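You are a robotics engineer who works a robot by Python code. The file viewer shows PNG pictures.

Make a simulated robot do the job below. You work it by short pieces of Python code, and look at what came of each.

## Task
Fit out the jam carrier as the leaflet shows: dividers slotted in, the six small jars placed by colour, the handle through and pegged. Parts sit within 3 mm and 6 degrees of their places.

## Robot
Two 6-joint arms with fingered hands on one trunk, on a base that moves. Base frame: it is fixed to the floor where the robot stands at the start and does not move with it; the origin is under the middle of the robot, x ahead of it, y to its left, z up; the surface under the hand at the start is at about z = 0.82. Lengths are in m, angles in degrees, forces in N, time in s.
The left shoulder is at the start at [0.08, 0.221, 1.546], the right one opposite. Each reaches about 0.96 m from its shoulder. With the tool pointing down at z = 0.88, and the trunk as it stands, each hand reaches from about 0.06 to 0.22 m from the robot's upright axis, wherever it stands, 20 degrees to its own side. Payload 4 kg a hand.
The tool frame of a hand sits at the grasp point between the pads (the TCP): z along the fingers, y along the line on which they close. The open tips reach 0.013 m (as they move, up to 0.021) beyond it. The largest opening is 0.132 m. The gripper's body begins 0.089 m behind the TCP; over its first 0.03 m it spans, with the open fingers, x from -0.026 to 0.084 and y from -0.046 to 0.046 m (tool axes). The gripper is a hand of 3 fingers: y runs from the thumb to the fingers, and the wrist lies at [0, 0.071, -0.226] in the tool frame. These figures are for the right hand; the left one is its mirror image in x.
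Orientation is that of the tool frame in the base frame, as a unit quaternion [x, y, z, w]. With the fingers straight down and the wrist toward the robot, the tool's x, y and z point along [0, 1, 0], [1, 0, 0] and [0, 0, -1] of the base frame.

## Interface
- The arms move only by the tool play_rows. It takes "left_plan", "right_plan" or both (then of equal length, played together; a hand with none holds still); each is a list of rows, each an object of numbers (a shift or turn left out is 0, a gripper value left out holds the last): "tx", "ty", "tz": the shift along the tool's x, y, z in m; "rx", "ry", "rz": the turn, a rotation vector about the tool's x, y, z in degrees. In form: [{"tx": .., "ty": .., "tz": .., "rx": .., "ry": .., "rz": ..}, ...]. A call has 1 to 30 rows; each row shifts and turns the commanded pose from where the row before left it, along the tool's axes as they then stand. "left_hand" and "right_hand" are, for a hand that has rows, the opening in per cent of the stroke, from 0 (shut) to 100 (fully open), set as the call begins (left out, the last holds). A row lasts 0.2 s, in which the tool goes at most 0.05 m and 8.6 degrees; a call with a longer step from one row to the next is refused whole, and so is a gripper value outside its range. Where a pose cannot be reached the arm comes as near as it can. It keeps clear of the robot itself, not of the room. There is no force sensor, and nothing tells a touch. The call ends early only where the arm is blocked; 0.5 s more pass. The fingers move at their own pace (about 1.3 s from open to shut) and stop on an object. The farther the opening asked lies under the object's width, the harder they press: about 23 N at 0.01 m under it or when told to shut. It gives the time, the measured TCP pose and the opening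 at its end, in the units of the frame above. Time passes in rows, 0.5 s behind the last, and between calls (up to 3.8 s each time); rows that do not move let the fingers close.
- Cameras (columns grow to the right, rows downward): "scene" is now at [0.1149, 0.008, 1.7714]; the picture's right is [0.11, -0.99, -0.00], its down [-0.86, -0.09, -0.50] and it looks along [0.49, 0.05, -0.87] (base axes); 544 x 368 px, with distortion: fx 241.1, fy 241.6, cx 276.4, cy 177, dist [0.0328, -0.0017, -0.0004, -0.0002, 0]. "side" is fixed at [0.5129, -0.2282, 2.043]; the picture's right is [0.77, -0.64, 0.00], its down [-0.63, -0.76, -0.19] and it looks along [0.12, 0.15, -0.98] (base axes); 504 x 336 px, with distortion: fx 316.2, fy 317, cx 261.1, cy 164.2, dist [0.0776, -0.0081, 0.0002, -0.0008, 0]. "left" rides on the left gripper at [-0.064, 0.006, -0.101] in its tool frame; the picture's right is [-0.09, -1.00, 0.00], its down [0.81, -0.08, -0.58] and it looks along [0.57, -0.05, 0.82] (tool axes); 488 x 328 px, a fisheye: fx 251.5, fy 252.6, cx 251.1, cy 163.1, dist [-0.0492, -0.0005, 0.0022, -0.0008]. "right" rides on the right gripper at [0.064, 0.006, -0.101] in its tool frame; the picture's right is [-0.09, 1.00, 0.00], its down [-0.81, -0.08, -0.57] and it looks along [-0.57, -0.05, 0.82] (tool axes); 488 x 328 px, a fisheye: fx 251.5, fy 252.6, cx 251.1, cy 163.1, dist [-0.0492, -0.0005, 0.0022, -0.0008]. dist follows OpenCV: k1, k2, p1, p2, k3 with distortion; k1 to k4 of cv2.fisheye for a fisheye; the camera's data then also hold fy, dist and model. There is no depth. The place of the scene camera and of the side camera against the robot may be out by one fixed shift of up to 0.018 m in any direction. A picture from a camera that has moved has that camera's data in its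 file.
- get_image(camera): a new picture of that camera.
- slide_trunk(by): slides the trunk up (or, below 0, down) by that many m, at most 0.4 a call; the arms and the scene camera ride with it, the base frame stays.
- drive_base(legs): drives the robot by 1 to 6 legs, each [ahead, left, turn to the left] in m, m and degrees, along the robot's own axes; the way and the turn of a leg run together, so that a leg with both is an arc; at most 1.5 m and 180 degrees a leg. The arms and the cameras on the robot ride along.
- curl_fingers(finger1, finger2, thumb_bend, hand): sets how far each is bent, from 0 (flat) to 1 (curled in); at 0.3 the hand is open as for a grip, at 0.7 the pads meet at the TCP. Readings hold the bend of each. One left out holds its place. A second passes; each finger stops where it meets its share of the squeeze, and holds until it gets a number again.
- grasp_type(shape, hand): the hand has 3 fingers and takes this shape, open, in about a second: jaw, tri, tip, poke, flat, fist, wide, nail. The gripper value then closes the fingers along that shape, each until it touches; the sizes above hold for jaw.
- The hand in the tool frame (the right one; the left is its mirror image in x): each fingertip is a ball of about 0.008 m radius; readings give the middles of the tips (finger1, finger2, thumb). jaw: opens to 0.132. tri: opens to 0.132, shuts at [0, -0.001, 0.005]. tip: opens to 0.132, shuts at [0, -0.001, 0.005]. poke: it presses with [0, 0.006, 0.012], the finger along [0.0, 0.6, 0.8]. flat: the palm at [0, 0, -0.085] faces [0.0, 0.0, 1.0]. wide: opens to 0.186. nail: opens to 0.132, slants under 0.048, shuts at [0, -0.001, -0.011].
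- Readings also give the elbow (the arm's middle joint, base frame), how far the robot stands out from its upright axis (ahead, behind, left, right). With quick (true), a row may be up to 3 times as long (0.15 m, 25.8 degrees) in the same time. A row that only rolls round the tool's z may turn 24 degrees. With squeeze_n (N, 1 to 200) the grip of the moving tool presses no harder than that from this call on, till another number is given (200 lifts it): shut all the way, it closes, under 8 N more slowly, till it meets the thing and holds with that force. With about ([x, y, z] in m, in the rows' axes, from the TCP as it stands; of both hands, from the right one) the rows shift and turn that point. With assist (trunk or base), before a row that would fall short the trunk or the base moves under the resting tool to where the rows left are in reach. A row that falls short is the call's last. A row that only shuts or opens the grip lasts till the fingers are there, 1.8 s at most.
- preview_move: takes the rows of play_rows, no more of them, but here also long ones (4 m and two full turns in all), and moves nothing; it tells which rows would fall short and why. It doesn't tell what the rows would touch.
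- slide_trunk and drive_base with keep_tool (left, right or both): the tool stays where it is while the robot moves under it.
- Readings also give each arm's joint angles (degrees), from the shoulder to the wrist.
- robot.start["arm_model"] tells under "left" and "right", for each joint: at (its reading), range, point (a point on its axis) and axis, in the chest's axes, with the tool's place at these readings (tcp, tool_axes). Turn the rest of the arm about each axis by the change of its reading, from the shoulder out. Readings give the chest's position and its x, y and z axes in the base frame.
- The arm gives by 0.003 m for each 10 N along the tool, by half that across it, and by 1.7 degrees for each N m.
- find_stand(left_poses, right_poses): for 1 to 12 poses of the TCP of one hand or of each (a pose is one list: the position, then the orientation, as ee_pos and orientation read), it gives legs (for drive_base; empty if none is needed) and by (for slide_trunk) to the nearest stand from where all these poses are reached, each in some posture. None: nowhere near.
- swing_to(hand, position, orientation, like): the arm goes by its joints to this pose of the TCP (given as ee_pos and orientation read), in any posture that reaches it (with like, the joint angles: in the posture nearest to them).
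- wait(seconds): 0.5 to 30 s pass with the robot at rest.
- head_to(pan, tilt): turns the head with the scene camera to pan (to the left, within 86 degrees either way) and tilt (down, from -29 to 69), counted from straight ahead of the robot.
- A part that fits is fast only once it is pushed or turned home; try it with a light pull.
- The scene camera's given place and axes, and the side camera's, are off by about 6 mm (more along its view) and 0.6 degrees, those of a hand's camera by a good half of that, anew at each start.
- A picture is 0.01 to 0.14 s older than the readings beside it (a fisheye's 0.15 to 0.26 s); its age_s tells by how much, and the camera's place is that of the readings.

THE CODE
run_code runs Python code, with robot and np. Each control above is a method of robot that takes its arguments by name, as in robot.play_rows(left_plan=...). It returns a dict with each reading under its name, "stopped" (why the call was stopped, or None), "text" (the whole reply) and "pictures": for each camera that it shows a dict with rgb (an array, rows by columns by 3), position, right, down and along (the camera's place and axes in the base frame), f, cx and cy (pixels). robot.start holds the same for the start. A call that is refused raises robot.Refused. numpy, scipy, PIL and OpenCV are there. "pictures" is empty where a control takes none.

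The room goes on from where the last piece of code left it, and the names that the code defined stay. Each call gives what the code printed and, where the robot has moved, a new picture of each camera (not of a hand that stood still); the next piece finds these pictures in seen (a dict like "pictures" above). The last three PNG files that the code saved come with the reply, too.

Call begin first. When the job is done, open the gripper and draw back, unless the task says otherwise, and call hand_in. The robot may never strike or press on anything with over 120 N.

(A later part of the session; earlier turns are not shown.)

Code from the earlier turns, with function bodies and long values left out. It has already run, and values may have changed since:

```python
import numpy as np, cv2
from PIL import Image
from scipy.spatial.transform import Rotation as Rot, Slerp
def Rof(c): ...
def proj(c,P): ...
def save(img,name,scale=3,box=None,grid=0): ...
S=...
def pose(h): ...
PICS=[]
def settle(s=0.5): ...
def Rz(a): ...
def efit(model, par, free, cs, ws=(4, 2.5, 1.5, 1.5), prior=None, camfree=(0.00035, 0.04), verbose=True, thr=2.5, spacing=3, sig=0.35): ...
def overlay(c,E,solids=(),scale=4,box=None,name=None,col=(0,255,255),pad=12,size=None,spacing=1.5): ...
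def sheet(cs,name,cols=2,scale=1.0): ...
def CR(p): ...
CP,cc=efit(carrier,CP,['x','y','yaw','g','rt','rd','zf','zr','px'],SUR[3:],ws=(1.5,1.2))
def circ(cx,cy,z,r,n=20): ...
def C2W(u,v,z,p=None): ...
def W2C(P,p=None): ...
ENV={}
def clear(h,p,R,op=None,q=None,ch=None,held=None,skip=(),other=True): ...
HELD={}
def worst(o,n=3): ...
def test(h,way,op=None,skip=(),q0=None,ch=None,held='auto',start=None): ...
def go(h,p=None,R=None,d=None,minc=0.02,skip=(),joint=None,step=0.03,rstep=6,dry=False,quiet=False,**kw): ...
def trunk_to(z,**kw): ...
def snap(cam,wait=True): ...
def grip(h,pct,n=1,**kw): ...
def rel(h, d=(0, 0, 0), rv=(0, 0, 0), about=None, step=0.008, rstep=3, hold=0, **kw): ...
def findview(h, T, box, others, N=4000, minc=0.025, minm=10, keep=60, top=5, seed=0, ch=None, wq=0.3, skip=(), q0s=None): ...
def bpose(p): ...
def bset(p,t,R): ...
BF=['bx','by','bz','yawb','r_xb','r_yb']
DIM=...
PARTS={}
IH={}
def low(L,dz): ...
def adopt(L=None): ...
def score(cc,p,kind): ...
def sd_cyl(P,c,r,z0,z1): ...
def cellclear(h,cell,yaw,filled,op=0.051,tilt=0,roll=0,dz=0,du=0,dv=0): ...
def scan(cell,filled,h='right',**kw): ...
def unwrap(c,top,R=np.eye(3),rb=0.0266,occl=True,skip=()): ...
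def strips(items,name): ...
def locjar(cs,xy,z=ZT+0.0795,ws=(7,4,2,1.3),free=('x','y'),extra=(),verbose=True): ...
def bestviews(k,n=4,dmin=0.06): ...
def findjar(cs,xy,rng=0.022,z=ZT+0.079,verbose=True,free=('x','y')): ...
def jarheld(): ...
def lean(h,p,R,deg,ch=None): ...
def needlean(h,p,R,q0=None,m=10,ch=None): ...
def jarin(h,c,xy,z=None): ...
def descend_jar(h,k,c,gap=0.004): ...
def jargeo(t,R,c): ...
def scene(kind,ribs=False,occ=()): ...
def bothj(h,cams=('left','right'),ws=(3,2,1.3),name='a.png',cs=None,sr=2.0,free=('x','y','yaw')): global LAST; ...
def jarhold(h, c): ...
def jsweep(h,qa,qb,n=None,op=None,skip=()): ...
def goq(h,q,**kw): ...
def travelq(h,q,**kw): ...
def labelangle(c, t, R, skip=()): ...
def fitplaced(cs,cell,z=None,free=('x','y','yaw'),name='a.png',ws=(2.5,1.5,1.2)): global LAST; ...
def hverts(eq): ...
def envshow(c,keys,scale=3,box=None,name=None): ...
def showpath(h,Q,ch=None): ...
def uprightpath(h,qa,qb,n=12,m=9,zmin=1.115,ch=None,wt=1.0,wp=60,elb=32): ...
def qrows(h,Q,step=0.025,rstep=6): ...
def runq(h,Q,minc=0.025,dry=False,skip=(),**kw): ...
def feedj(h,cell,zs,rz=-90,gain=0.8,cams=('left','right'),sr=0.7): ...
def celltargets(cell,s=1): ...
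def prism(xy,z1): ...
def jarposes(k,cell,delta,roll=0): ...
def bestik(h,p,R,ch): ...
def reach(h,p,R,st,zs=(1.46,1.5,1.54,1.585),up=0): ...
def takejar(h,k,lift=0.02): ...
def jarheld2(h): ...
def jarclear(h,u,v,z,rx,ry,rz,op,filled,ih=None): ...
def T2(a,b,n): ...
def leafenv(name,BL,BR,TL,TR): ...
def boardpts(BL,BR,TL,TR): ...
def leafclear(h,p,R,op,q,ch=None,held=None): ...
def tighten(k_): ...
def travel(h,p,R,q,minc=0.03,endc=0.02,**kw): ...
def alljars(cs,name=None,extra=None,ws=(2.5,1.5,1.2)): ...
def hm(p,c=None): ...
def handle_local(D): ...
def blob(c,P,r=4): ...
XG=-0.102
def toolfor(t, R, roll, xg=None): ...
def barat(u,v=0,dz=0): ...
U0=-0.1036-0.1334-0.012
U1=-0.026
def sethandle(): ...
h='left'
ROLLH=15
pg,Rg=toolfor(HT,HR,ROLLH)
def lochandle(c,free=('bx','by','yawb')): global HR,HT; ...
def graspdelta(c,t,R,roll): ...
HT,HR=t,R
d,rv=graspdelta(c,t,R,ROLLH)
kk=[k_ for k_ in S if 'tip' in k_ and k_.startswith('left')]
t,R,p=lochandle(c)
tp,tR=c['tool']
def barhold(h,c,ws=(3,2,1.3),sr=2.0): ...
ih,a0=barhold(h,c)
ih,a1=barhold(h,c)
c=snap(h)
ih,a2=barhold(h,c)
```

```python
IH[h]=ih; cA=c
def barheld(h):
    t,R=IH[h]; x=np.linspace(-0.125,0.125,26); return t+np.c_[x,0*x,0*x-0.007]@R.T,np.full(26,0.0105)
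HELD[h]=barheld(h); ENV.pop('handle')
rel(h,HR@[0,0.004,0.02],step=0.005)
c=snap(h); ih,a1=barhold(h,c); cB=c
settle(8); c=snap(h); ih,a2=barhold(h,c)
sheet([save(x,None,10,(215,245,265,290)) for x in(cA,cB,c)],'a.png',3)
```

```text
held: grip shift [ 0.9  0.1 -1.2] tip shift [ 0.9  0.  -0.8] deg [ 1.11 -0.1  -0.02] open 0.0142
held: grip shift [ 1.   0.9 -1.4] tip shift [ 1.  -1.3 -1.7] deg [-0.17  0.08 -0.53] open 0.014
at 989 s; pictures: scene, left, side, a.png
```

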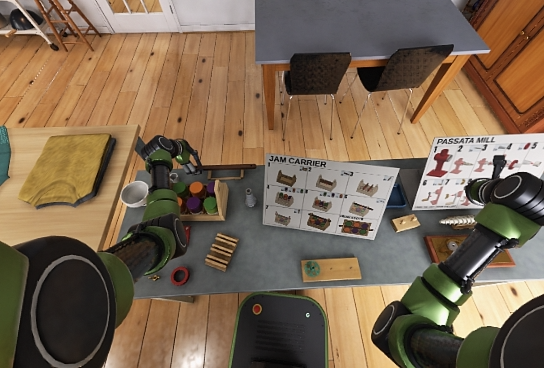

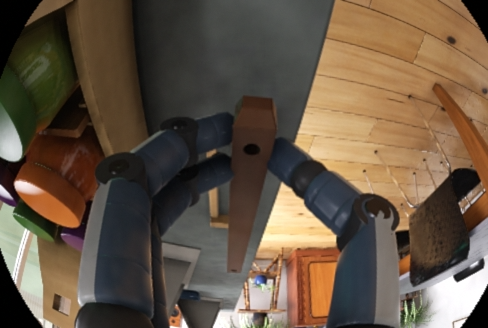

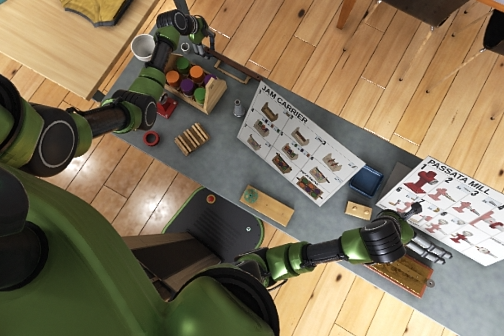

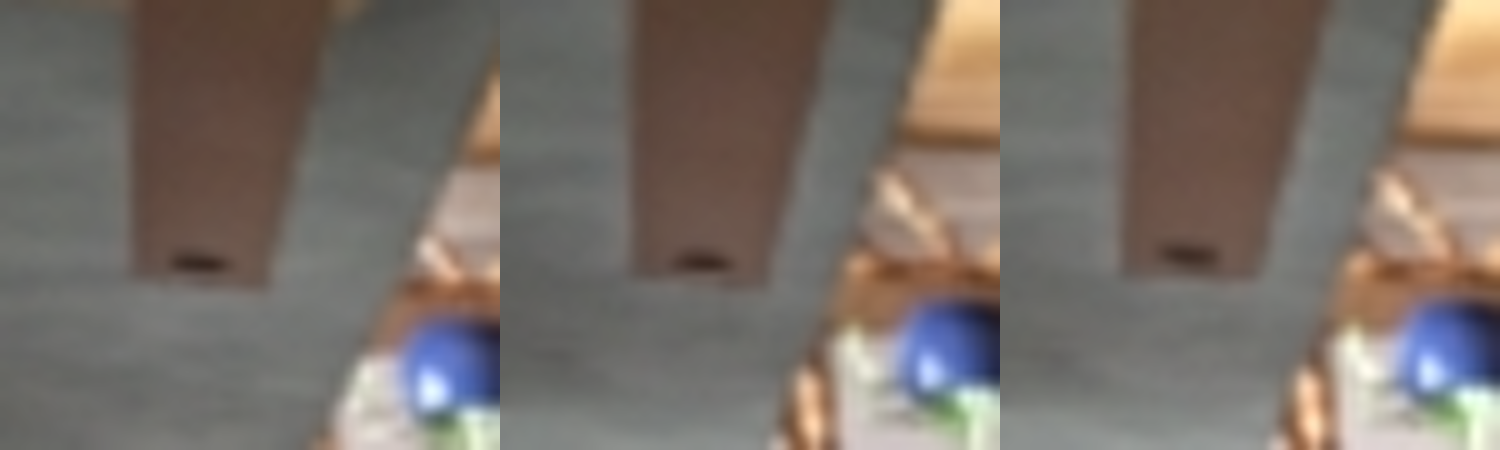

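```python
IH[h]=ih; HELD[h]=barheld(h)
def toolat(t,R): Rt=R@IH[h][1].T; return t-Rt@IH[h][0],Rt
p0,R0=pose(h)
ps,Rs=toolat(*barat(U0-0.01)); pe,Re=toolat(*barat(U1)); pm,Rm=toolat(*barat(-0.14))
Rl,ql,deg=needlean(h,p0+[0,0,0.17],R0,m=7); print(deg,ql)
test(h,[(p0+[0,0,0.09],R0),(p0+[-0.02,0.05,0.165],Rz(-3)@R0),(ps+[0.03,-0.06,0.075],Rs),(ps+[0,0,0.05],Rs),(ps,Rs),(pm,Rs),(pe,Rs)],skip=('rest',))
T=[C2W(u,-0.009,0.967) for u in(-0.26,-0.2,-0.15,-0.088,-0.05,0,0.05,0.088)]+[C2W(u,-0.021,0.985) for u in(-0.09,0.09)]+[C2W(u,-0.07,0.874) for u in(0,0.09)]
V=findview('right',T,[(-0.02,0.16),(-0.28,-0.10),(0.96,1.10)],[(ps,Rs),(pm,Rs),(pe,Rs)],N=12000,minc=0.035,seed=1,top=8,q0s=[[-20,10,0,90,20,-60,-20],[-20,10,0,90,-40,-60,-110],[-20,10,0,90,40,-60,110]])
```

```text
12 [ 26.4499  15.7918   0.      95.104   26.926  -64.5298 164.352 ]
   [0.786 0.43  0.967] q [ 26.  21.   0.  77.  25. -63. 164.] m 8  carrier:finger 24 in2:finger 28 table:held 30
   [0.766 0.48  1.042] q [ 32.  26.   0.  82.  28. -76. 161.] m 8  jin0:finger 50 jin2:finger 52 in1:ftip 64
   [0.572 0.656 1.048] q [ 59.  35.   0.  68.  40. -88. 138.] m 11  carrier:held 41 cone:held 93 jin1:held 106
   [0.542 0.716 1.023] q [ 63.  45.   0.  46.  41. -82. 127.] m 27  carrier:held 24 jin2:held 94 jin4:held 94
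   [0.542 0.716 0.973] q [ 63.  49.   0.  31.  43. -73. 119.] m 29  carrier:held 20 jin2:held 44 jin4:held 44
   [0.579 0.603 0.973] q [ 56.  25.   0.  71.  39. -81. 136.] m 29  carrier:held -12 jin0:held 44 jin2:held 44
   [0.614 0.494 0.973] q [ 47.  12.   0.  91.  36. -81. 147.] m 25  carrier:held -12 jin0:held 44 jin1:held 44
0 s 0.55 xx.xxxxxxxxx cam [ 0.08  -0.205  1.027] [-59.  11.   0.  85.  -0. -66. -21.] in1:ttip 38 jin5:ttip 41
1 s 0.52 xx.xxxxxxxxx cam [ 0.062 -0.215  1.045] [-65.  14.   0.  86. -12. -77. -16.] other: 37 jin5:ttip 42
2 s 0.41 x..xxxxxxxxx cam [ 0.052 -0.203  1.047] [-61.  16.   0.  82.  -2. -76. -16.] in1:ttip 42 mill:ttip 46
3 s 0.40 ...xxxxxxxxx cam [ 0.015 -0.116  1.096] [ -54.   39.    0.   53.   13. -101.    5.] other: 38 jin5:ttip 41
4 s 0.40 ...xxxxxxxxx cam [ 0.038 -0.126  1.093] [-53.  18.   0.  78.  20. -66.   7.] mill:ttip 35 jin3:ttip 43
5 s 0.39 x..xxxxxxxxx cam [ 0.096 -0.186  1.043] [-56.  16.   0.  82.   4. -81. -33.] in1:ttip 36 jin5:ttip 37
6 s 0.38 xx.xxxxxxxxx cam [ 0.104 -0.231  1.038] [-56.  -1.   0.  84.  45. -41. -11.] mill:ttip 40 rack:ttip 74
7 s 0.36 x..xxxxxxxxx cam [ 0.122 -0.17   1.041] [-45.  10.   0.  74.  49. -67. -24.] carrier:finger 40 other: 52
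at 989 s; pictures: none, as the robot has not moved
```

```python
go(h,p0+[0,0,0.085],R0,minc=0.005,skip=('rest',),step=0.015)
go(h,p0+[-0.025,0.06,0.165],Rz(-3)@R0,minc=0.02,step=0.018)
go(h,ps+[0.05,-0.10,0.105],Rs,minc=0.03,step=0.018)
trunk_to(1.483)
go(h,ps+[0,0,0.06],Rs,minc=0.02,step=0.015)
c=snap(h); ih,a1=barhold(h,c); Image.fromarray(a1).save('b.png')
V=findview('right',T,[(0.0,0.14),(-0.26,-0.15),(0.98,1.07)],[(ps,Rs),(pm,Rs),(pe,Rs)],N=8000,minc=0.035,seed=2,top=5,q0s=[[-55,10,0,90,0,-60,-20]])
travel('right',*V[0],dry=True)
```

```text
left t 991 [0.7843 0.4279 0.9611] err [-1.8 -2.  -0.9] 0.0 deg q [ 26.  21.   0.  76.  25. -63. 164.] m 8 err 0 | carrier:finger 24 in2:finger 28 table:held 30
left t 993 [0.7624 0.493  1.0426] err [1.3 3.1 0.6] 0.3 deg q [ 33.  27.   0.  81.  29. -76. 160.] m 8 err 0 | jin0:finger 48 jin2:finger 51 in1:ftip 59
left t 996 [0.5916 0.6139 1.078 ] err [-0.5 -2.2 -0.4] 0.2 deg q [ 55.  31.   0.  80.  39. -92. 145.] m 13 err 0 | carrier:held 65 cone:held 99 jin1:held 105
chest [0.2628, -0.0856, 1.4817]
left t 999 [0.5405 0.7162 1.0329] err [-1.6  0.1 -0.5] 0.2 deg q [ 63.  45.   0.  53.  41. -87. 131.] m 23 err 0 | carrier:held 30 jin0:held 104 jin2:held 104
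held: grip shift [0.2 0.  0.2] tip shift [ 0.1  0.  -4.1] deg [ 0.51  1.04 -0.01] open 0.014
0 s 0.56 xx.xxxxxxxxx cam [ 0.052 -0.211  1.041] [-64.  10.   0.  91.  -9. -67.  -7.] jin3:ttip 38 other: 39
1 s 0.55 xx.xxxxxxxxx cam [ 0.075 -0.214  1.021] [-62.  12.   0.  88.  -4. -84.  -7.] mill:ftip 41 rack:ttip 46
2 s 0.47 xx.xxxxxxxxx cam [ 0.078 -0.234  1.032] [-58.   6.   0.  90.  18. -68. -10.] mill:ttip 44 other: 47
3 s 0.46 xx.xxxxxxxxx cam [ 0.104 -0.224  1.03 ] [-56.   4.   0.  93.  15. -68. -13.] rack:ttip 56 other: 68
4 s 0.46 xx.xxxxxxxxx cam [ 0.099 -0.22   1.025] [-64.  10.   0.  94. -18. -81. -24.] jin5:ttip 39 other: 43
route [array([ 35.,  -0.,   0., 140.,   9., -91.,  58.]), array([-64.,  18.,   0., 109.,  -9., -92., -11.])]
at 1000 s; pictures: scene, right, left, side, b.png
```

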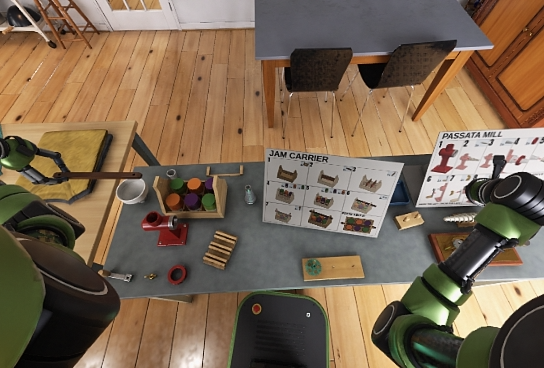

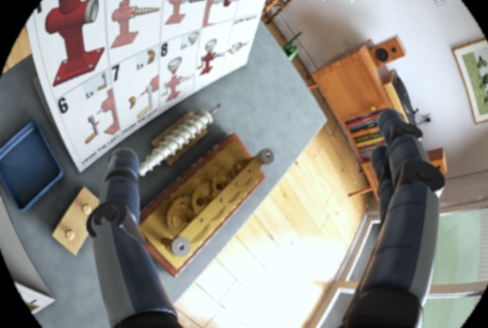

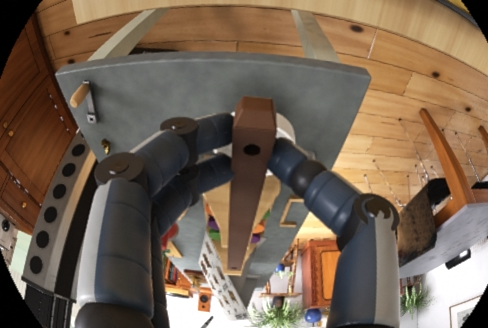

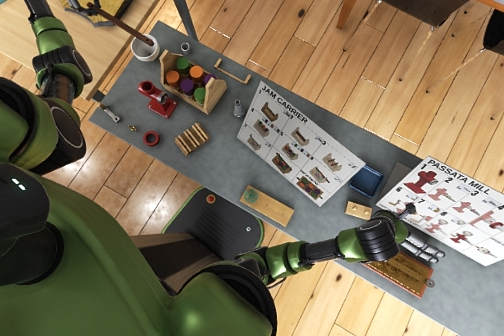

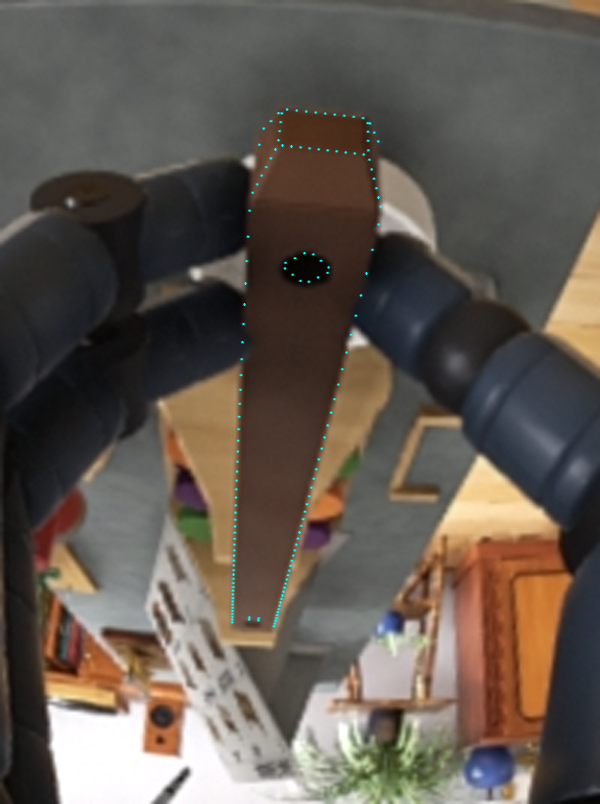

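```python
def handle_local(D):
    l,w_,t,ch,hx,hr,cw=[D[k_] for k_ in('l','w','t','ch','hx','hr','cw')]; A=np.array; E=[]
    sec=lambda x,d:[A([x,y*(w_-d),-t/2+z*(t/2-d)]) for y,z in((-1,-1),(1,-1),(1,1),(-1,1))]
    R_=[sec(-l,cw),sec(-l+ch,0),sec(l-ch,0),sec(l,cw)]
    for a,b in zip(R_[:-1],R_[1:]): E+=list(zip(a,b))
    for r in(R_[0],R_[3]): E+=[(r[i],r[(i+1)%4]) for i in range(4)]
    E+=[(r[2],r[3]) for r in(R_[1],R_[2])]
    for s in(-1,1): E+=circ(s*hx,0,0,hr,6)
    return E,[np.vstack(R_)]
PARTS['handle']=handle_local; DIM['handle']['hr']=0.0034
IH[h]=ih; HELD[h]=barheld(h)
def barpts(p):
    t,R=bpose(p); o=W2C(t+R@[0,0,-0.0069],p); a=CR(p).T@R[:,0]; zc=(CP['h0']+CP['h1'])/2
    at=lambda u:(o+a*(u-o[0])/a[0]-[0,0,zc])*1000
    return dict(o=o,a=a,tip=(o+a*0.1334-[0,0,zc])*1000,grip=(o+a*XG-[0,0,zc])*1000,h1=at(-0.0976),h2=at(0.0916))
def bothb(h='left',cams=('left','right'),ws=(3,2,1.3),name='a.png',cs=None,free=('x','y','yaw'),pr=(0.001,0.001,0.001,1.0,1.5,1.5),keep=True):
    global LAST
    if cs is None: settle(); cs=[snap(k_,False) for k_ in cams]
    ch=[c for c in cs if c['cam']==h][0]; tp,tR=ch['tool']; p=bset(CP,tp+tR@IH[h][0],tR@IH[h][1])
    t0,R0=bpose(p); g0=t0+R0@[XG,0,0]
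    # parameters: the grip point instead of the middle
    def conv(p): 
        q=dict(p); _,R=bpose(p); t=np.array([p['gx'],p['gy'],p['gz']])-R@[XG,0,0]; q.update(bx=t[0],by=t[1],bz=t[2]); return q
    base=scene('handle',occ=[hverts(e) for e in ENV['mill'][:2]]); m=lambda p,c=None:base(conv(p))
    p.update(gx=g0[0],gy=g0[1],gz=g0[2]); F=['gx','gy','gz','yawb','r_xb','r_yb']
    p,cc=efit(m,p,list(free)+F,cs,ws=ws,prior={k_:(p[k_],s) for k_,s in zip(F,pr)},verbose=False,spacing=2.5); p=conv(p)
    cf=[c for c in cc if c['cam']==h][0]; dR=Rof(cf)@Rof(ch).T; tR2=dR@tR; tp2=np.array(cf['position'])+dR@(tp-ch['position']); t,R=bpose(p); ih=(tR2.T@(t-tp2),tR2.T@R); o=IH[h]
    B=barpts(p); a=Rot.from_matrix(CR(p).T@R).as_euler('xyz',degrees=True)
    print('t %.0f grip'%S['t'],B['grip'].round(1),'tip',B['tip'].round(1),'| at hole1',B['h1'][1:].round(1),'at hole2',B['h2'][1:].round(1),'| ang',a.round(2))
    print('   carrier d',round((p['x']-CP['x'])*1000,1),round((p['y']-CP['y'])*1000,1),'%.2f'%(p['yaw']-CP['yaw']),'| in hand: grip',(o[1].T@(ih[0]+ih[1]@[XG,0,0]-o[0]-o[1]@[XG,0,0])*1000).round(1),'deg',Rot.from_matrix(o[1].T@ih[1]).as_rotvec(degrees=True).round(2),'open',S[h+'_opening'])
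    if name: sheet([overlay(c,*base(p),size=(850,700),spacing=3) for c in cc],name,2)
    LAST=dict(p=p,cc=cc,ih=ih,u=W2C(t,p),a=a,cs=cs,B=B)
    if keep: IH[h]=ih; HELD[h]=barheld(h)
    return LAST
travel('right',*V[1],step=0.048,rstep=8.4)
L=bothb(ws=(4,3,2,1.3))
```

```text
right t 1010 [0.5597 0.2997 0.9686] err [2.  1.3 2.3] 0.4 deg q [-62.  12.   0.  88.  -4. -84.  -7.] m 24 err 0 | mill:ftip 41 rack:ttip 46 carrier:ttip 53
t 1010 grip [-362.1    1.5   61.2] tip [-126.7    1.2   58.6] | at hole1 [ 1.1 58.3] at hole2 [ 0.9 56.3] | ang [ 0.89  0.61 -0.07]
   carrier d -1.0 -0.2 0.17 | in hand: grip [-0.5 -0.2  0.8] deg [ 0.12 -0.47  0.09] open 0.0139
at 1010 s; pictures: scene, right, side, a.png
```

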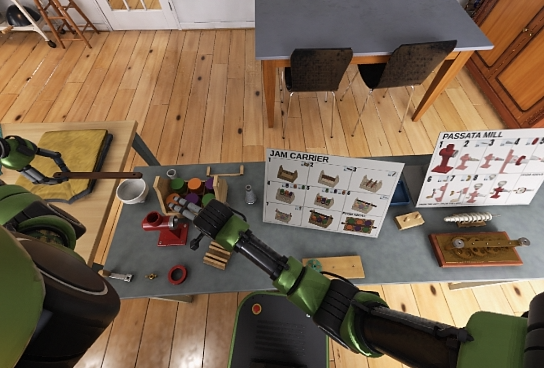

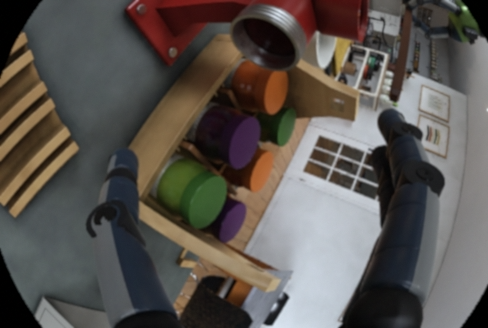

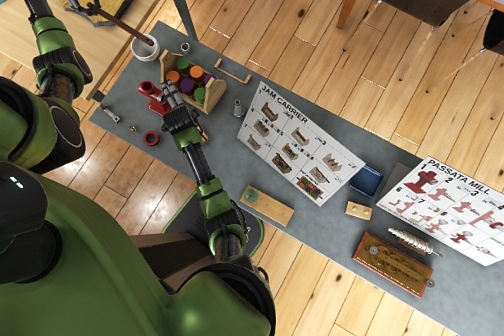

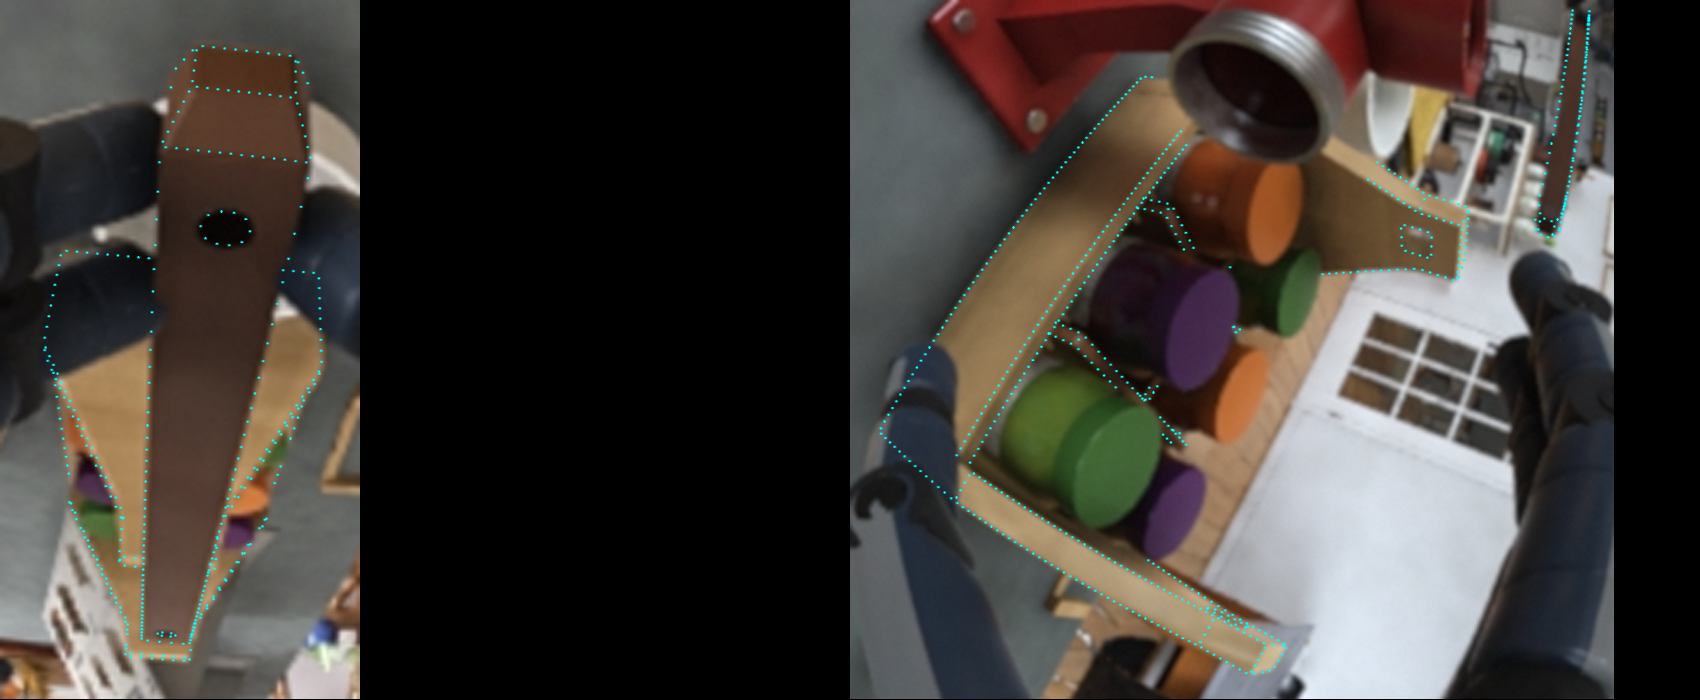

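```python
def barservo(h,tipu,tipvz=(0,0),gripvz=(0,0),rxgain=0.5,gain=1.0,step=0.008,L=None):
    # want: the axis through (v,z) offsets [mm] at tip and grip, the tip at u = tipu [m]
    L=L or LAST; B=L['B']; p=L['p']; Rc=CR(p)
    tip=B['tip'].copy(); g=B['grip'].copy()
    tip2=np.r_[tipu*1000,tip[1:]+gain*(np.array(tipvz)-tip[1:])]; g2=np.r_[tipu*1000-(tip[0]-g[0]),g[1:]+gain*(np.array(gripvz)-g[1:])]
    a0=(tip-g)/np.linalg.norm(tip-g); a1=(tip2-g2)/np.linalg.norm(tip2-g2); rv=np.degrees(np.cross(a0,a1))+[-rxgain*L['a'][0],0,0]
    print('  -> grip move',(g2-g).round(1),'rot',rv.round(2))
    p0,R0=pose(h); return rel(h,Rc@(g2-g)/1000,Rc@rv,about=p0+R0@(IH[h][0]+IH[h][1]@[XG,0,-0.0069]),step=step)
barservo(h,-0.120,step=0.012)
L=bothb(name=None)
barservo(h,-0.115,step=0.005)
L=bothb()
c=L['cc'][0]; uv=proj(c,C2W(-0.1036,0,0.9666)); c2=L['cc'][1]; uv2=proj(c2,C2W(-0.1036,0,0.9666)); m=scene('handle')
sheet([overlay(c,*m(L['p']),box=[int(v) for v in np.r_[uv-30,uv+30]],size=(700,700),spacing=2),save(c,None,700/60,[int(v) for v in np.r_[uv-30,uv+30]])[:700,:700],overlay(c2,*m(L['p']),box=[int(v) for v in np.r_[uv2-[30,45],uv2+[30,15]]],size=(700,700),spacing=2)],'b.png',3)
```

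```text
-> grip move [  6.7  -1.5 -61.2] rot [-0.45 -0.61  0.07]
t 1013 grip [-355.2   -1.    -1.4] tip [-119.8   -1.4   -2.4] | at hole1 [-1.5 -2.5] at hole2 [-1.8 -3.3] | ang [-0.46  0.25 -0.11]
   carrier d -0.9 -0.3 0.22 | in hand: grip [ 0.1 -0.  -0.2] deg [-0.89 -0.02  0.09] open 0.0139
  -> grip move [4.8 1.  1.4] rot [ 0.23 -0.25  0.11]
t 1014 grip [-350.6    0.     0.2] tip [-115.2   -0.     1.3] | at hole1 [-0.   1.3] at hole2 [-0.1  2.2] | ang [-0.5  -0.26 -0.01]
   carrier d -0.7 -0.5 0.12 | in hand: grip [0. 0. 0.] deg [ 0.09 -0.01 -0.04] open 0.0139
at 1014 s; pictures: scene, left, side, a.png
```

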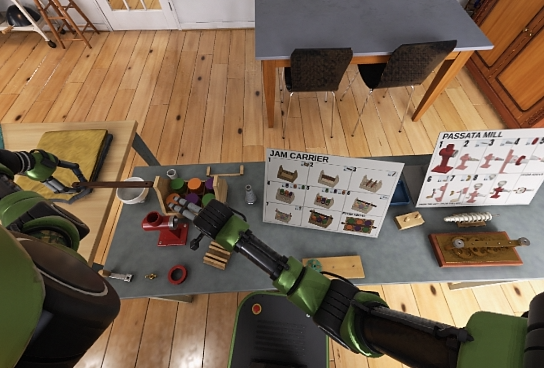

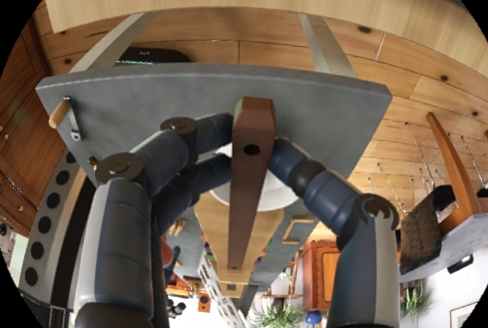

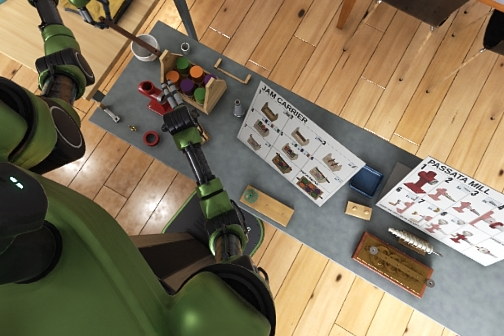

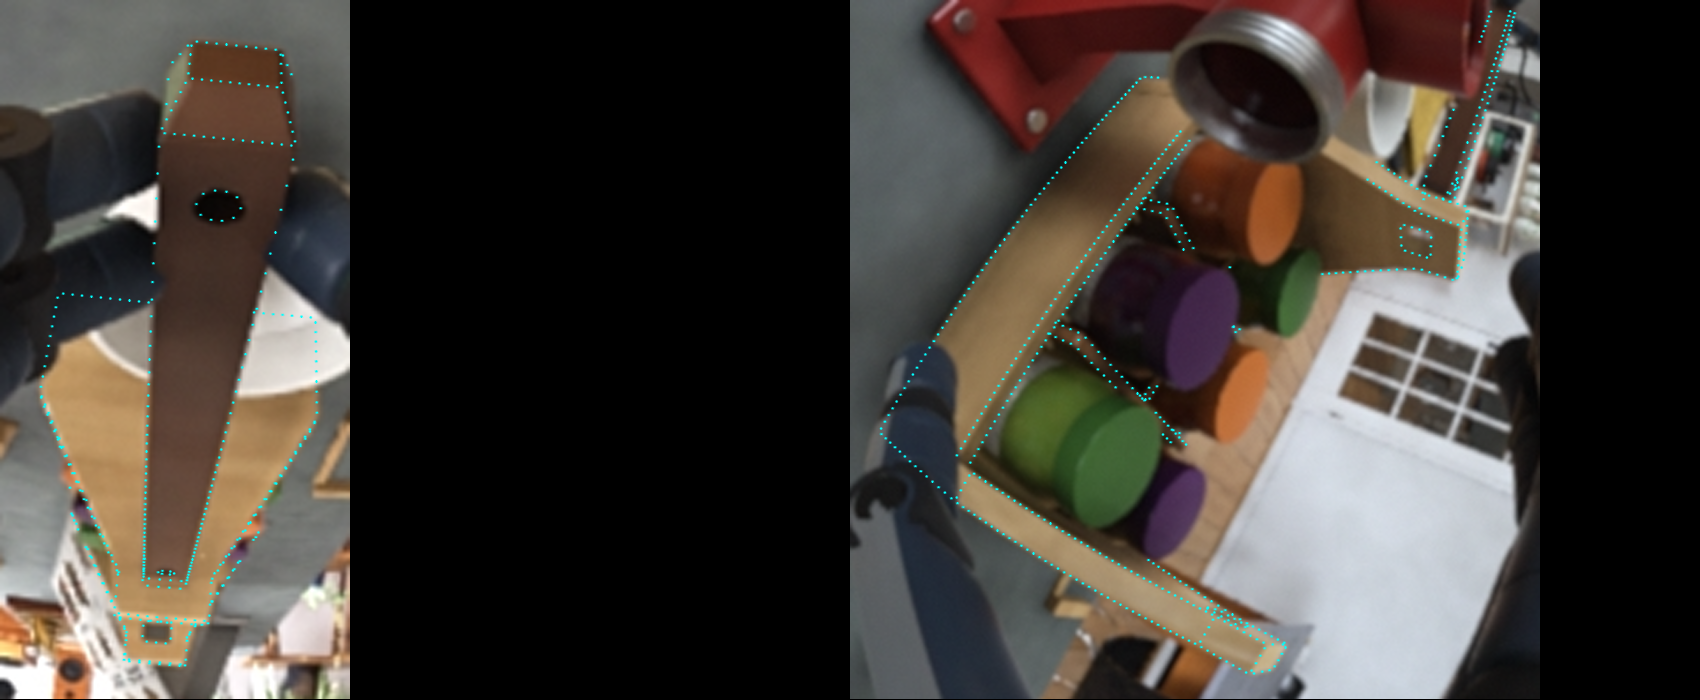

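```python
adopt()
def barfeed(h,us,tipvz=(0,0),gripvz=(0,0),gain=0.7,step=0.004,rxgain=0.3):
    for u in us:
        B0=LAST['B']; barservo(h,u,tipvz,gripvz,gain=gain,step=step,rxgain=rxgain); o=IH[h]
        L=bothb(h,ws=(2,1.3)); p=L['p']; dc=np.hypot(p['x']-CP['x'],p['y']-CP['y'])
        if dc>0.002 or abs(p['yaw']-CP['yaw'])>0.5 or abs(L['B']['tip'][0]-u*1000)>2.5: print('CHECK'); return False
    return True
barfeed(h,[-0.107,-0.099,-0.090,-0.078],tipvz=(0,0.2),step=0.003)
```

```text
-> grip move [ 8.2 -0.  -0.1] rot [0.15 0.15 0.01]
t 1015 grip [-342.4   -0.2    1.3] tip [-107.    -0.4    2.3] | at hole1 [-0.4  2.4] at hole2 [-0.6  3.2] | ang [-0.51 -0.25 -0.06]
   carrier d -0.1 0.0 0.01 | in hand: grip [ 0.1  0.  -0. ] deg [-0.55  0.03  0.  ] open 0.0139
  -> grip move [ 8.   0.1 -0.9] rot [0.15 0.14 0.04]
t 1017 grip [-334.9    0.4    0.4] tip [-99.5   2.5   1.8] | at hole1 [2.5 1.8] at hole2 [4.1 3. ] | ang [ 0.1  -0.35  0.5 ]
   carrier d -0.1 -0.1 0.03 | in hand: grip [-0.1 -0.3  0.1] deg [ 0.62 -0.11  0.6 ] open 0.0141
  -> grip move [ 9.5 -0.3 -0.3] rot [-0.03  0.21 -0.35]
t 1019 grip [-325.2   -0.4   -1. ] tip [-89.8   1.   -0.8] | at hole1 [ 0.9 -0.8] at hole2 [ 2.1 -0.7] | ang [-0.41 -0.04  0.35]
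   carrier d -0.1 -0.1 -0.08 | in hand: grip [0.  0.1 0. ] deg [-0.42 -0.26 -0.22] open 0.0141
  -> grip move [11.8  0.3  0.7] rot [ 0.12 -0.01 -0.24]
t 1021 grip [-313.    -0.2    1.1] tip [-77.6   1.8   0.3] | at hole1 [1.6 0.4] at hole2 [ 3.2 -0.2] | ang [0.75 0.18 0.48]
   carrier d 0.3 0.0 -0.01 | in hand: grip [ 0.2 -0.2 -0.1] deg [1.15 0.21 0.18] open 0.0141
at 1021 s; pictures: scene, left, side, a.png
```

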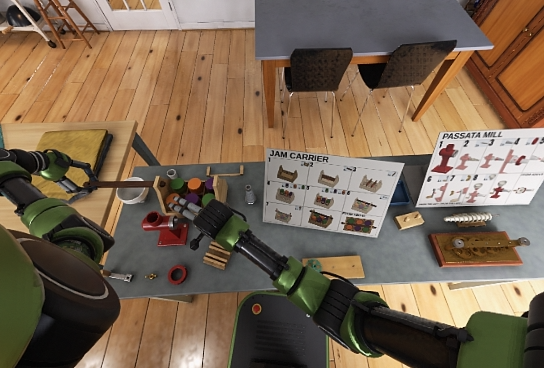

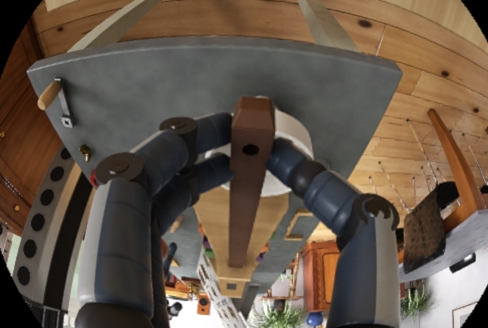

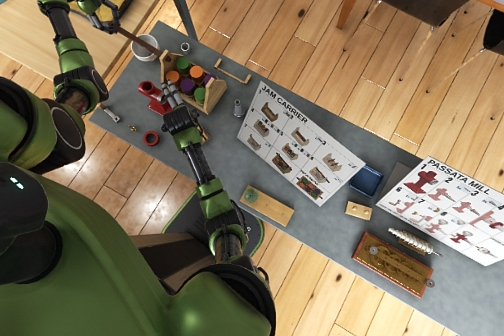

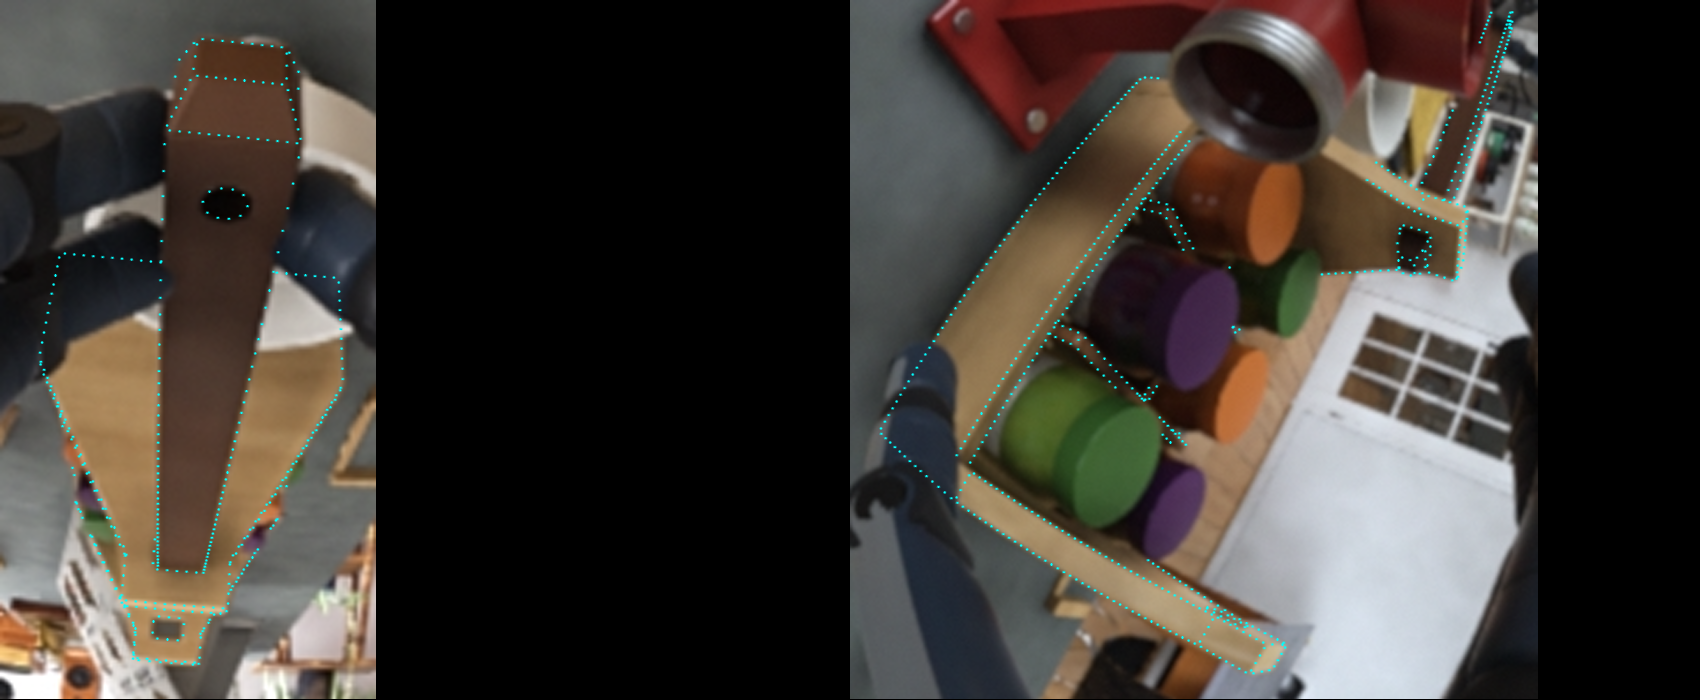

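```python
ZC=(CP['h0']+CP['h1'])/2; UH=-0.0976
def barfrom(p):
    Rl=Rot.from_euler('xyz',[p['r_1'],p['r_2'],p['r_3']],degrees=True).as_matrix(); a=Rl[:,0]; o=np.array([UH,p['hv'],ZC+p['hz']])+a*(p['bu']-UH)/a[0]
    R=CR(p)@Rl; return bset(p,C2W(*o,p)+R@[0,0,0.0069],R)
def bothh(h='left',cams=('left','right'),ws=(2,1.3),name='a.png',cs=None,sa=0.6,keep=True):
    global LAST
    if cs is None: settle(); cs=[snap(k_,False) for k_ in cams]
    ch=[c for c in cs if c['cam']==h][0]; tp,tR=ch['tool']; p=bset(CP,tp+tR@IH[h][0],tR@IH[h][1]); B=barpts(p)
    g=B['grip']/1000; a=Rot.from_matrix(CR(p).T@bpose(p)[1]).as_euler('xyz',degrees=True)
    p.update(bu=B['o'][0],hv=0,hz=0,r_1=a[0],r_2=a[1],r_3=a[2])
    base=scene('handle',occ=[hverts(e) for e in ENV['mill'][:2]]); m=lambda p,c=None:base(barfrom(p)); F=['bu','hv','hz','r_1','r_2','r_3']
    p,cc=efit(m,p,['x','y','yaw']+F,cs,ws=ws,prior=dict(bu=(p['bu'],0.002),hv=(0,0.0004),hz=(0,0.0004),r_1=(a[0]*0.5,0.6),r_2=(a[1],sa),r_3=(a[2],sa)),verbose=False,spacing=2.5); p=barfrom(p)
    cf=[c for c in cc if c['cam']==h][0]; dR=Rof(cf)@Rof(ch).T; tR2=dR@tR; tp2=np.array(cf['position'])+dR@(tp-ch['position']); t,R=bpose(p); ih=(tR2.T@(t-tp2),tR2.T@R); o=IH[h]
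    B=barpts(p); a=np.array([p['r_1'],p['r_2'],p['r_3']])
    print('t %.0f grip'%S['t'],B['grip'].round(1),'tip',B['tip'].round(1),'| hole1',B['h1'][1:].round(1),'hole2',B['h2'][1:].round(1),'| ang',a.round(2))
    print('   carrier d',round((p['x']-CP['x'])*1000,1),round((p['y']-CP['y'])*1000,1),'%.2f'%(p['yaw']-CP['yaw']),'| vs neutral: grip',(IHN[1].T@(ih[0]+ih[1]@[XG,0,0]-IHN[0]-IHN[1]@[XG,0,0])*1000).round(1),'deg',Rot.from_matrix(IHN[1].T@ih[1]).as_rotvec(degrees=True).round(2),'open',S[h+'_opening'])
    if name: sheet([overlay(c,*base(p),size=(850,700),spacing=3) for c in cc],name,2)
    LAST=dict(p=p,cc=cc,ih=ih,u=W2C(t,p),a=a,cs=cs,B=B)
    if keep: IH[h]=ih; HELD[h]=barheld(h)
    return LAST
# neutral hold: the last pictures before the tip touched anything
lc=[i for i,c in enumerate(PICS) if c['cam']=='left' and 1013.5<c.get('S',{}).get('t',0)<1016]; print([(i,PICS[i]['S']['t']) for i in lc])
cur=LAST['cs']; ihcur=IH[h]; ihs=[]
for i in lc: ihs.append(bothb(cs=[PICS[i],PICS[i+1]],name=None,keep=False)['ih'])
IHN=(np.mean([a[0] for a in ihs],0),Rot.from_matrix([a[1] for a in ihs]).mean().as_matrix())
IH[h]=ihcur; L=bothh(cs=cur)
sheet([save(c,None,5,(200,80,300,300)) for c in (PICS[lc[-1]],cur[0])],'b.png')
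```

```text
[(383, 1013.8), (385, 1015.4)]
t 1021 grip [-350.5    0.1    0.1] tip [-115.1    0.1    1.4] | at hole1 [0.1 1.5] at hole2 [0.2 2.6] | ang [ 0.22 -0.33  0.02]
   carrier d -0.0 -0.0 0.00 | in hand: grip [-0.   0.4 -0.1] deg [-0.08  0.05 -0.53] open 0.0141
t 1021 grip [-342.3   -0.2    1.2] tip [-106.9   -0.4    2.3] | at hole1 [-0.4  2.3] at hole2 [-0.5  3.2] | ang [-0.09 -0.26 -0.04]
   carrier d -0.1 0.0 0.01 | in hand: grip [-0.1  0.4 -0. ] deg [-0.92  0.15 -0.54] open 0.0141
t 1021 grip [-313.1   -0.4    1.2] tip [-77.7   0.9   0.2] | hole1 [0.8 0.3] hole2 [ 1.8 -0.6] | ang [0.28 0.25 0.31]
   carrier d 0.3 0.0 -0.04 | vs neutral: grip [-0.1 -0.2  0.2] deg [ 0.02 -0.03  0.34] open 0.0141
at 1021 s; pictures: a.png, b.png
```

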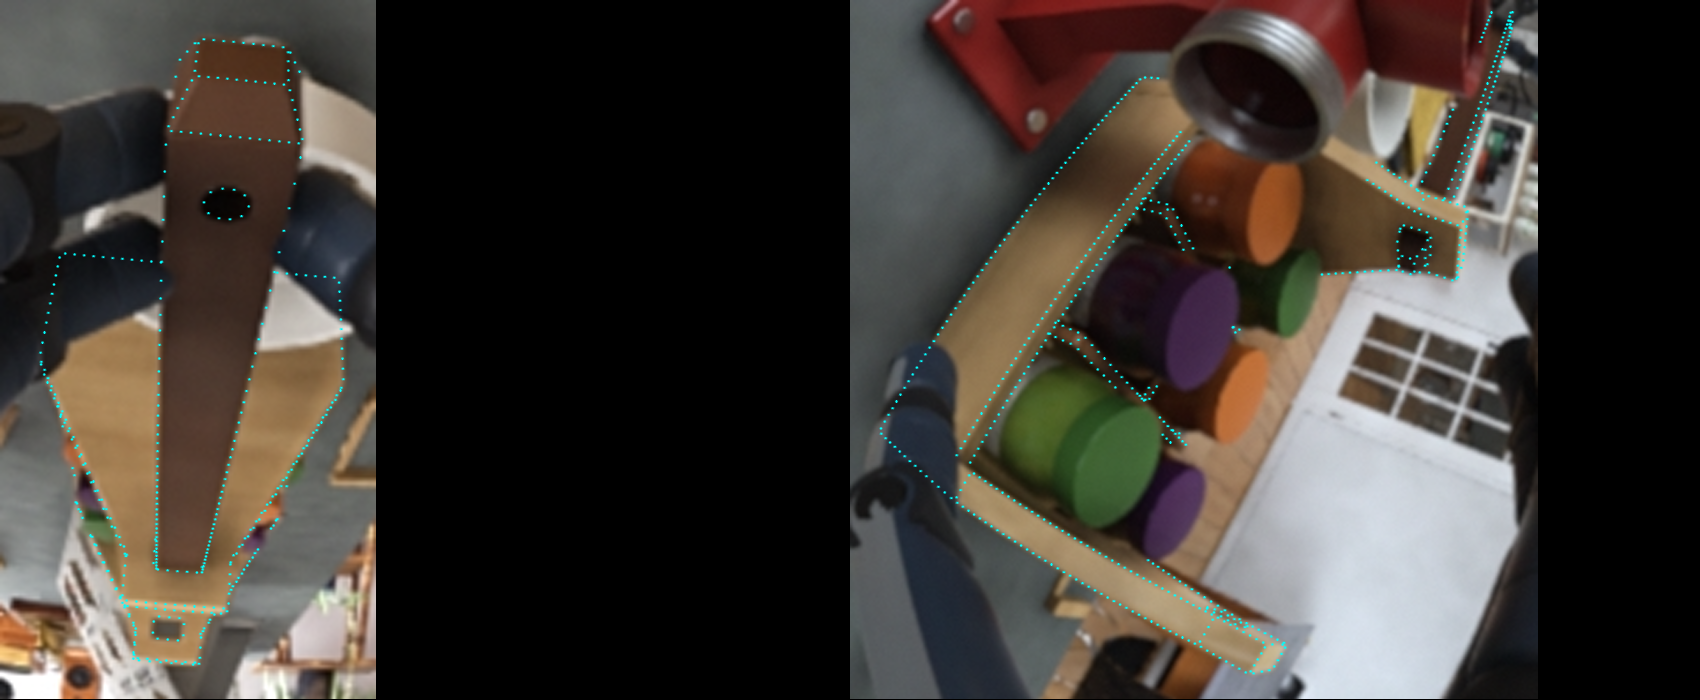

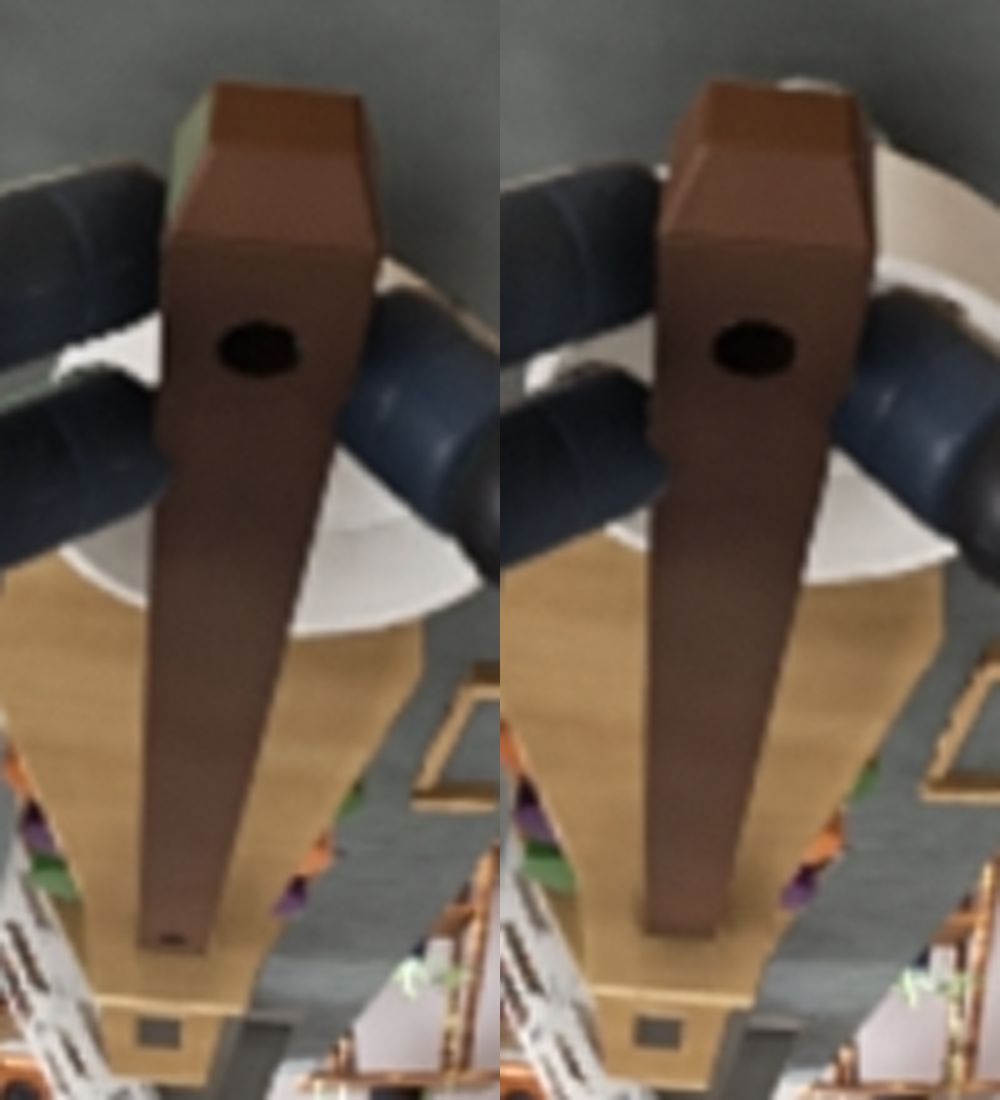

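```python
import inspect, time
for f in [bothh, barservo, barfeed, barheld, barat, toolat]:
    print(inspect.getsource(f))
```

```text
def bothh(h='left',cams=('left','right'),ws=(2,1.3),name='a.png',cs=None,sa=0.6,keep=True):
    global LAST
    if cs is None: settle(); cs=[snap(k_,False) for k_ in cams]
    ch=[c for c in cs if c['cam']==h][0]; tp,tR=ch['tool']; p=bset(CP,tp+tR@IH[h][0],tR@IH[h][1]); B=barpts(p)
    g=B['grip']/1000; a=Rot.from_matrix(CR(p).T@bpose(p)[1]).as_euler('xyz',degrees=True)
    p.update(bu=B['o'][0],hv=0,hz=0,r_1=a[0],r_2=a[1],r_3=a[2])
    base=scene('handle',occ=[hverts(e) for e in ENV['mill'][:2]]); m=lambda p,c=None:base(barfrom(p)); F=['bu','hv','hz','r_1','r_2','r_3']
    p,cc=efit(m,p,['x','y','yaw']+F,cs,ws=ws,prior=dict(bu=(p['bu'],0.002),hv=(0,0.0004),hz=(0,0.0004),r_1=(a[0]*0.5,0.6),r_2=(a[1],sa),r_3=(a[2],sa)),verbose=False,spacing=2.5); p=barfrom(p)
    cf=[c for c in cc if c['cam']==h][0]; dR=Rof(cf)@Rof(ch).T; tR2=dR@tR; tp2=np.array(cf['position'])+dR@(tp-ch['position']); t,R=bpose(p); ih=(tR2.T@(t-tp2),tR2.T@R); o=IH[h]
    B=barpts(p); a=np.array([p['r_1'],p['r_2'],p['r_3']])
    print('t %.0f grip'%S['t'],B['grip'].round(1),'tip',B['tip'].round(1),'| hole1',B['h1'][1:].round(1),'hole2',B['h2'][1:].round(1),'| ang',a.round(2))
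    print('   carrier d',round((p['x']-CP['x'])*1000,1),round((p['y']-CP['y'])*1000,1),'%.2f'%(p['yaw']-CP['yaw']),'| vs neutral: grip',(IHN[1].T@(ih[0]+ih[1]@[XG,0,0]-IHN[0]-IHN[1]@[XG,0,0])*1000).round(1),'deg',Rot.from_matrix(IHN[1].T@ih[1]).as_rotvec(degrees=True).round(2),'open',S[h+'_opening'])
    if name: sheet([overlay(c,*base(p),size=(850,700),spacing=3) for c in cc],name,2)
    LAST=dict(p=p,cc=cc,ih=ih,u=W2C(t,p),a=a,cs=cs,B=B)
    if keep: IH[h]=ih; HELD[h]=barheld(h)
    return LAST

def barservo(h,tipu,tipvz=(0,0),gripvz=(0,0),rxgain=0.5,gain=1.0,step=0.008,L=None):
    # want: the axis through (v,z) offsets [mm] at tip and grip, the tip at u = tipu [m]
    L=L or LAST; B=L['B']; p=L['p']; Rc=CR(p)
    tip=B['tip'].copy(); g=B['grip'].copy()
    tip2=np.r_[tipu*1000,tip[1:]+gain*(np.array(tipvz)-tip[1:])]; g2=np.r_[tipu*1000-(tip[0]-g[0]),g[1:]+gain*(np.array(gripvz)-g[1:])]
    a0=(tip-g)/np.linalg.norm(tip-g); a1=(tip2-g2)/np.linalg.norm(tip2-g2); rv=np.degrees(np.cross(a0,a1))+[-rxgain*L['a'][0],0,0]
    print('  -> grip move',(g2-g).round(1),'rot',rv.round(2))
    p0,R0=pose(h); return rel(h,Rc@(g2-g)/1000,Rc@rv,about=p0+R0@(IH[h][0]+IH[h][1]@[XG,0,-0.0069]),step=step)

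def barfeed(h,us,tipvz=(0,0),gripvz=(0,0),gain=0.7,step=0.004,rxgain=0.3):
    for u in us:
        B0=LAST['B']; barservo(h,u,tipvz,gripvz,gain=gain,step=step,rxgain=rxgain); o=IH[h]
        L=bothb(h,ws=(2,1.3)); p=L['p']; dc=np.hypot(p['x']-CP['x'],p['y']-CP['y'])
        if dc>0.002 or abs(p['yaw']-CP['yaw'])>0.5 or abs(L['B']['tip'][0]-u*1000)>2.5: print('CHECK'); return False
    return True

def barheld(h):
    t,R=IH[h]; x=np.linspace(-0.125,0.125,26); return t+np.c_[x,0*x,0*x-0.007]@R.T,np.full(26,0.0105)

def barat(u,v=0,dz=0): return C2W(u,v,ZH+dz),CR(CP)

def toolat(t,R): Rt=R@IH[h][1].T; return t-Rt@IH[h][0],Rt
at 1021 s; pictures: none, as the robot has not moved
```

```python
h='left'
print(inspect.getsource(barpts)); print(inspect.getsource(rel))
L=bothh()
print(S['left_joints'] if 'left_joints' in S else [k for k in S.keys()])
```

```text
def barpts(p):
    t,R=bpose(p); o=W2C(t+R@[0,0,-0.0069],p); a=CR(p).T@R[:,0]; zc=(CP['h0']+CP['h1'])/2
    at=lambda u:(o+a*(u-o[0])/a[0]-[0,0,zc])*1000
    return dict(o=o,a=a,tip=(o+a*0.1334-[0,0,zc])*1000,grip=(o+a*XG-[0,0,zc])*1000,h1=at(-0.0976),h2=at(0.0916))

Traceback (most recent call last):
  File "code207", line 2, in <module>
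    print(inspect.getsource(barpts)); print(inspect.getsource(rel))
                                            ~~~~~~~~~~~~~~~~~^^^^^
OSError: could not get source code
at 1021 s; pictures: none, as the robot has not moved
```

```python
h='left'
L=bothh()
print([k for k in S.keys()])
```

```text
t 1021 grip [-313.2   -0.4    1.4] tip [-77.9   0.9   0.2] | hole1 [0.8 0.3] hole2 [ 1.9 -0.7] | ang [0.08 0.3  0.32]
   carrier d 0.3 0.1 -0.04 | vs neutral: grip [-0.2 -0.2  0.3] deg [-0.18  0.01  0.34] open 0.0141
['stopped', 'text', 't', 'left_ee_pos', 'left_orientation', 'left_opening', 'left_shape', 'left_bend', 'left_fingertips', 'left_joint angles', 'left_elbow', 'right_ee_pos', 'right_orientation', 'right_opening', 'right_shape', 'right_bend', 'right_fingertips', 'right_joint angles', 'right_elbow', 'trunk travel left (down, up)', 'robot x, y, heading', 'stands out', 'chest position', 'chest axes', 'head pan, tilt', 'pictures', 'arm_model', 'right hand out of reach, approached as far as the arm can', "right joints allow a turn about the tool's z of", "left joints allow a turn about the tool's z of", 'taken']
at 1021 s; pictures: scene, side, a.png
```

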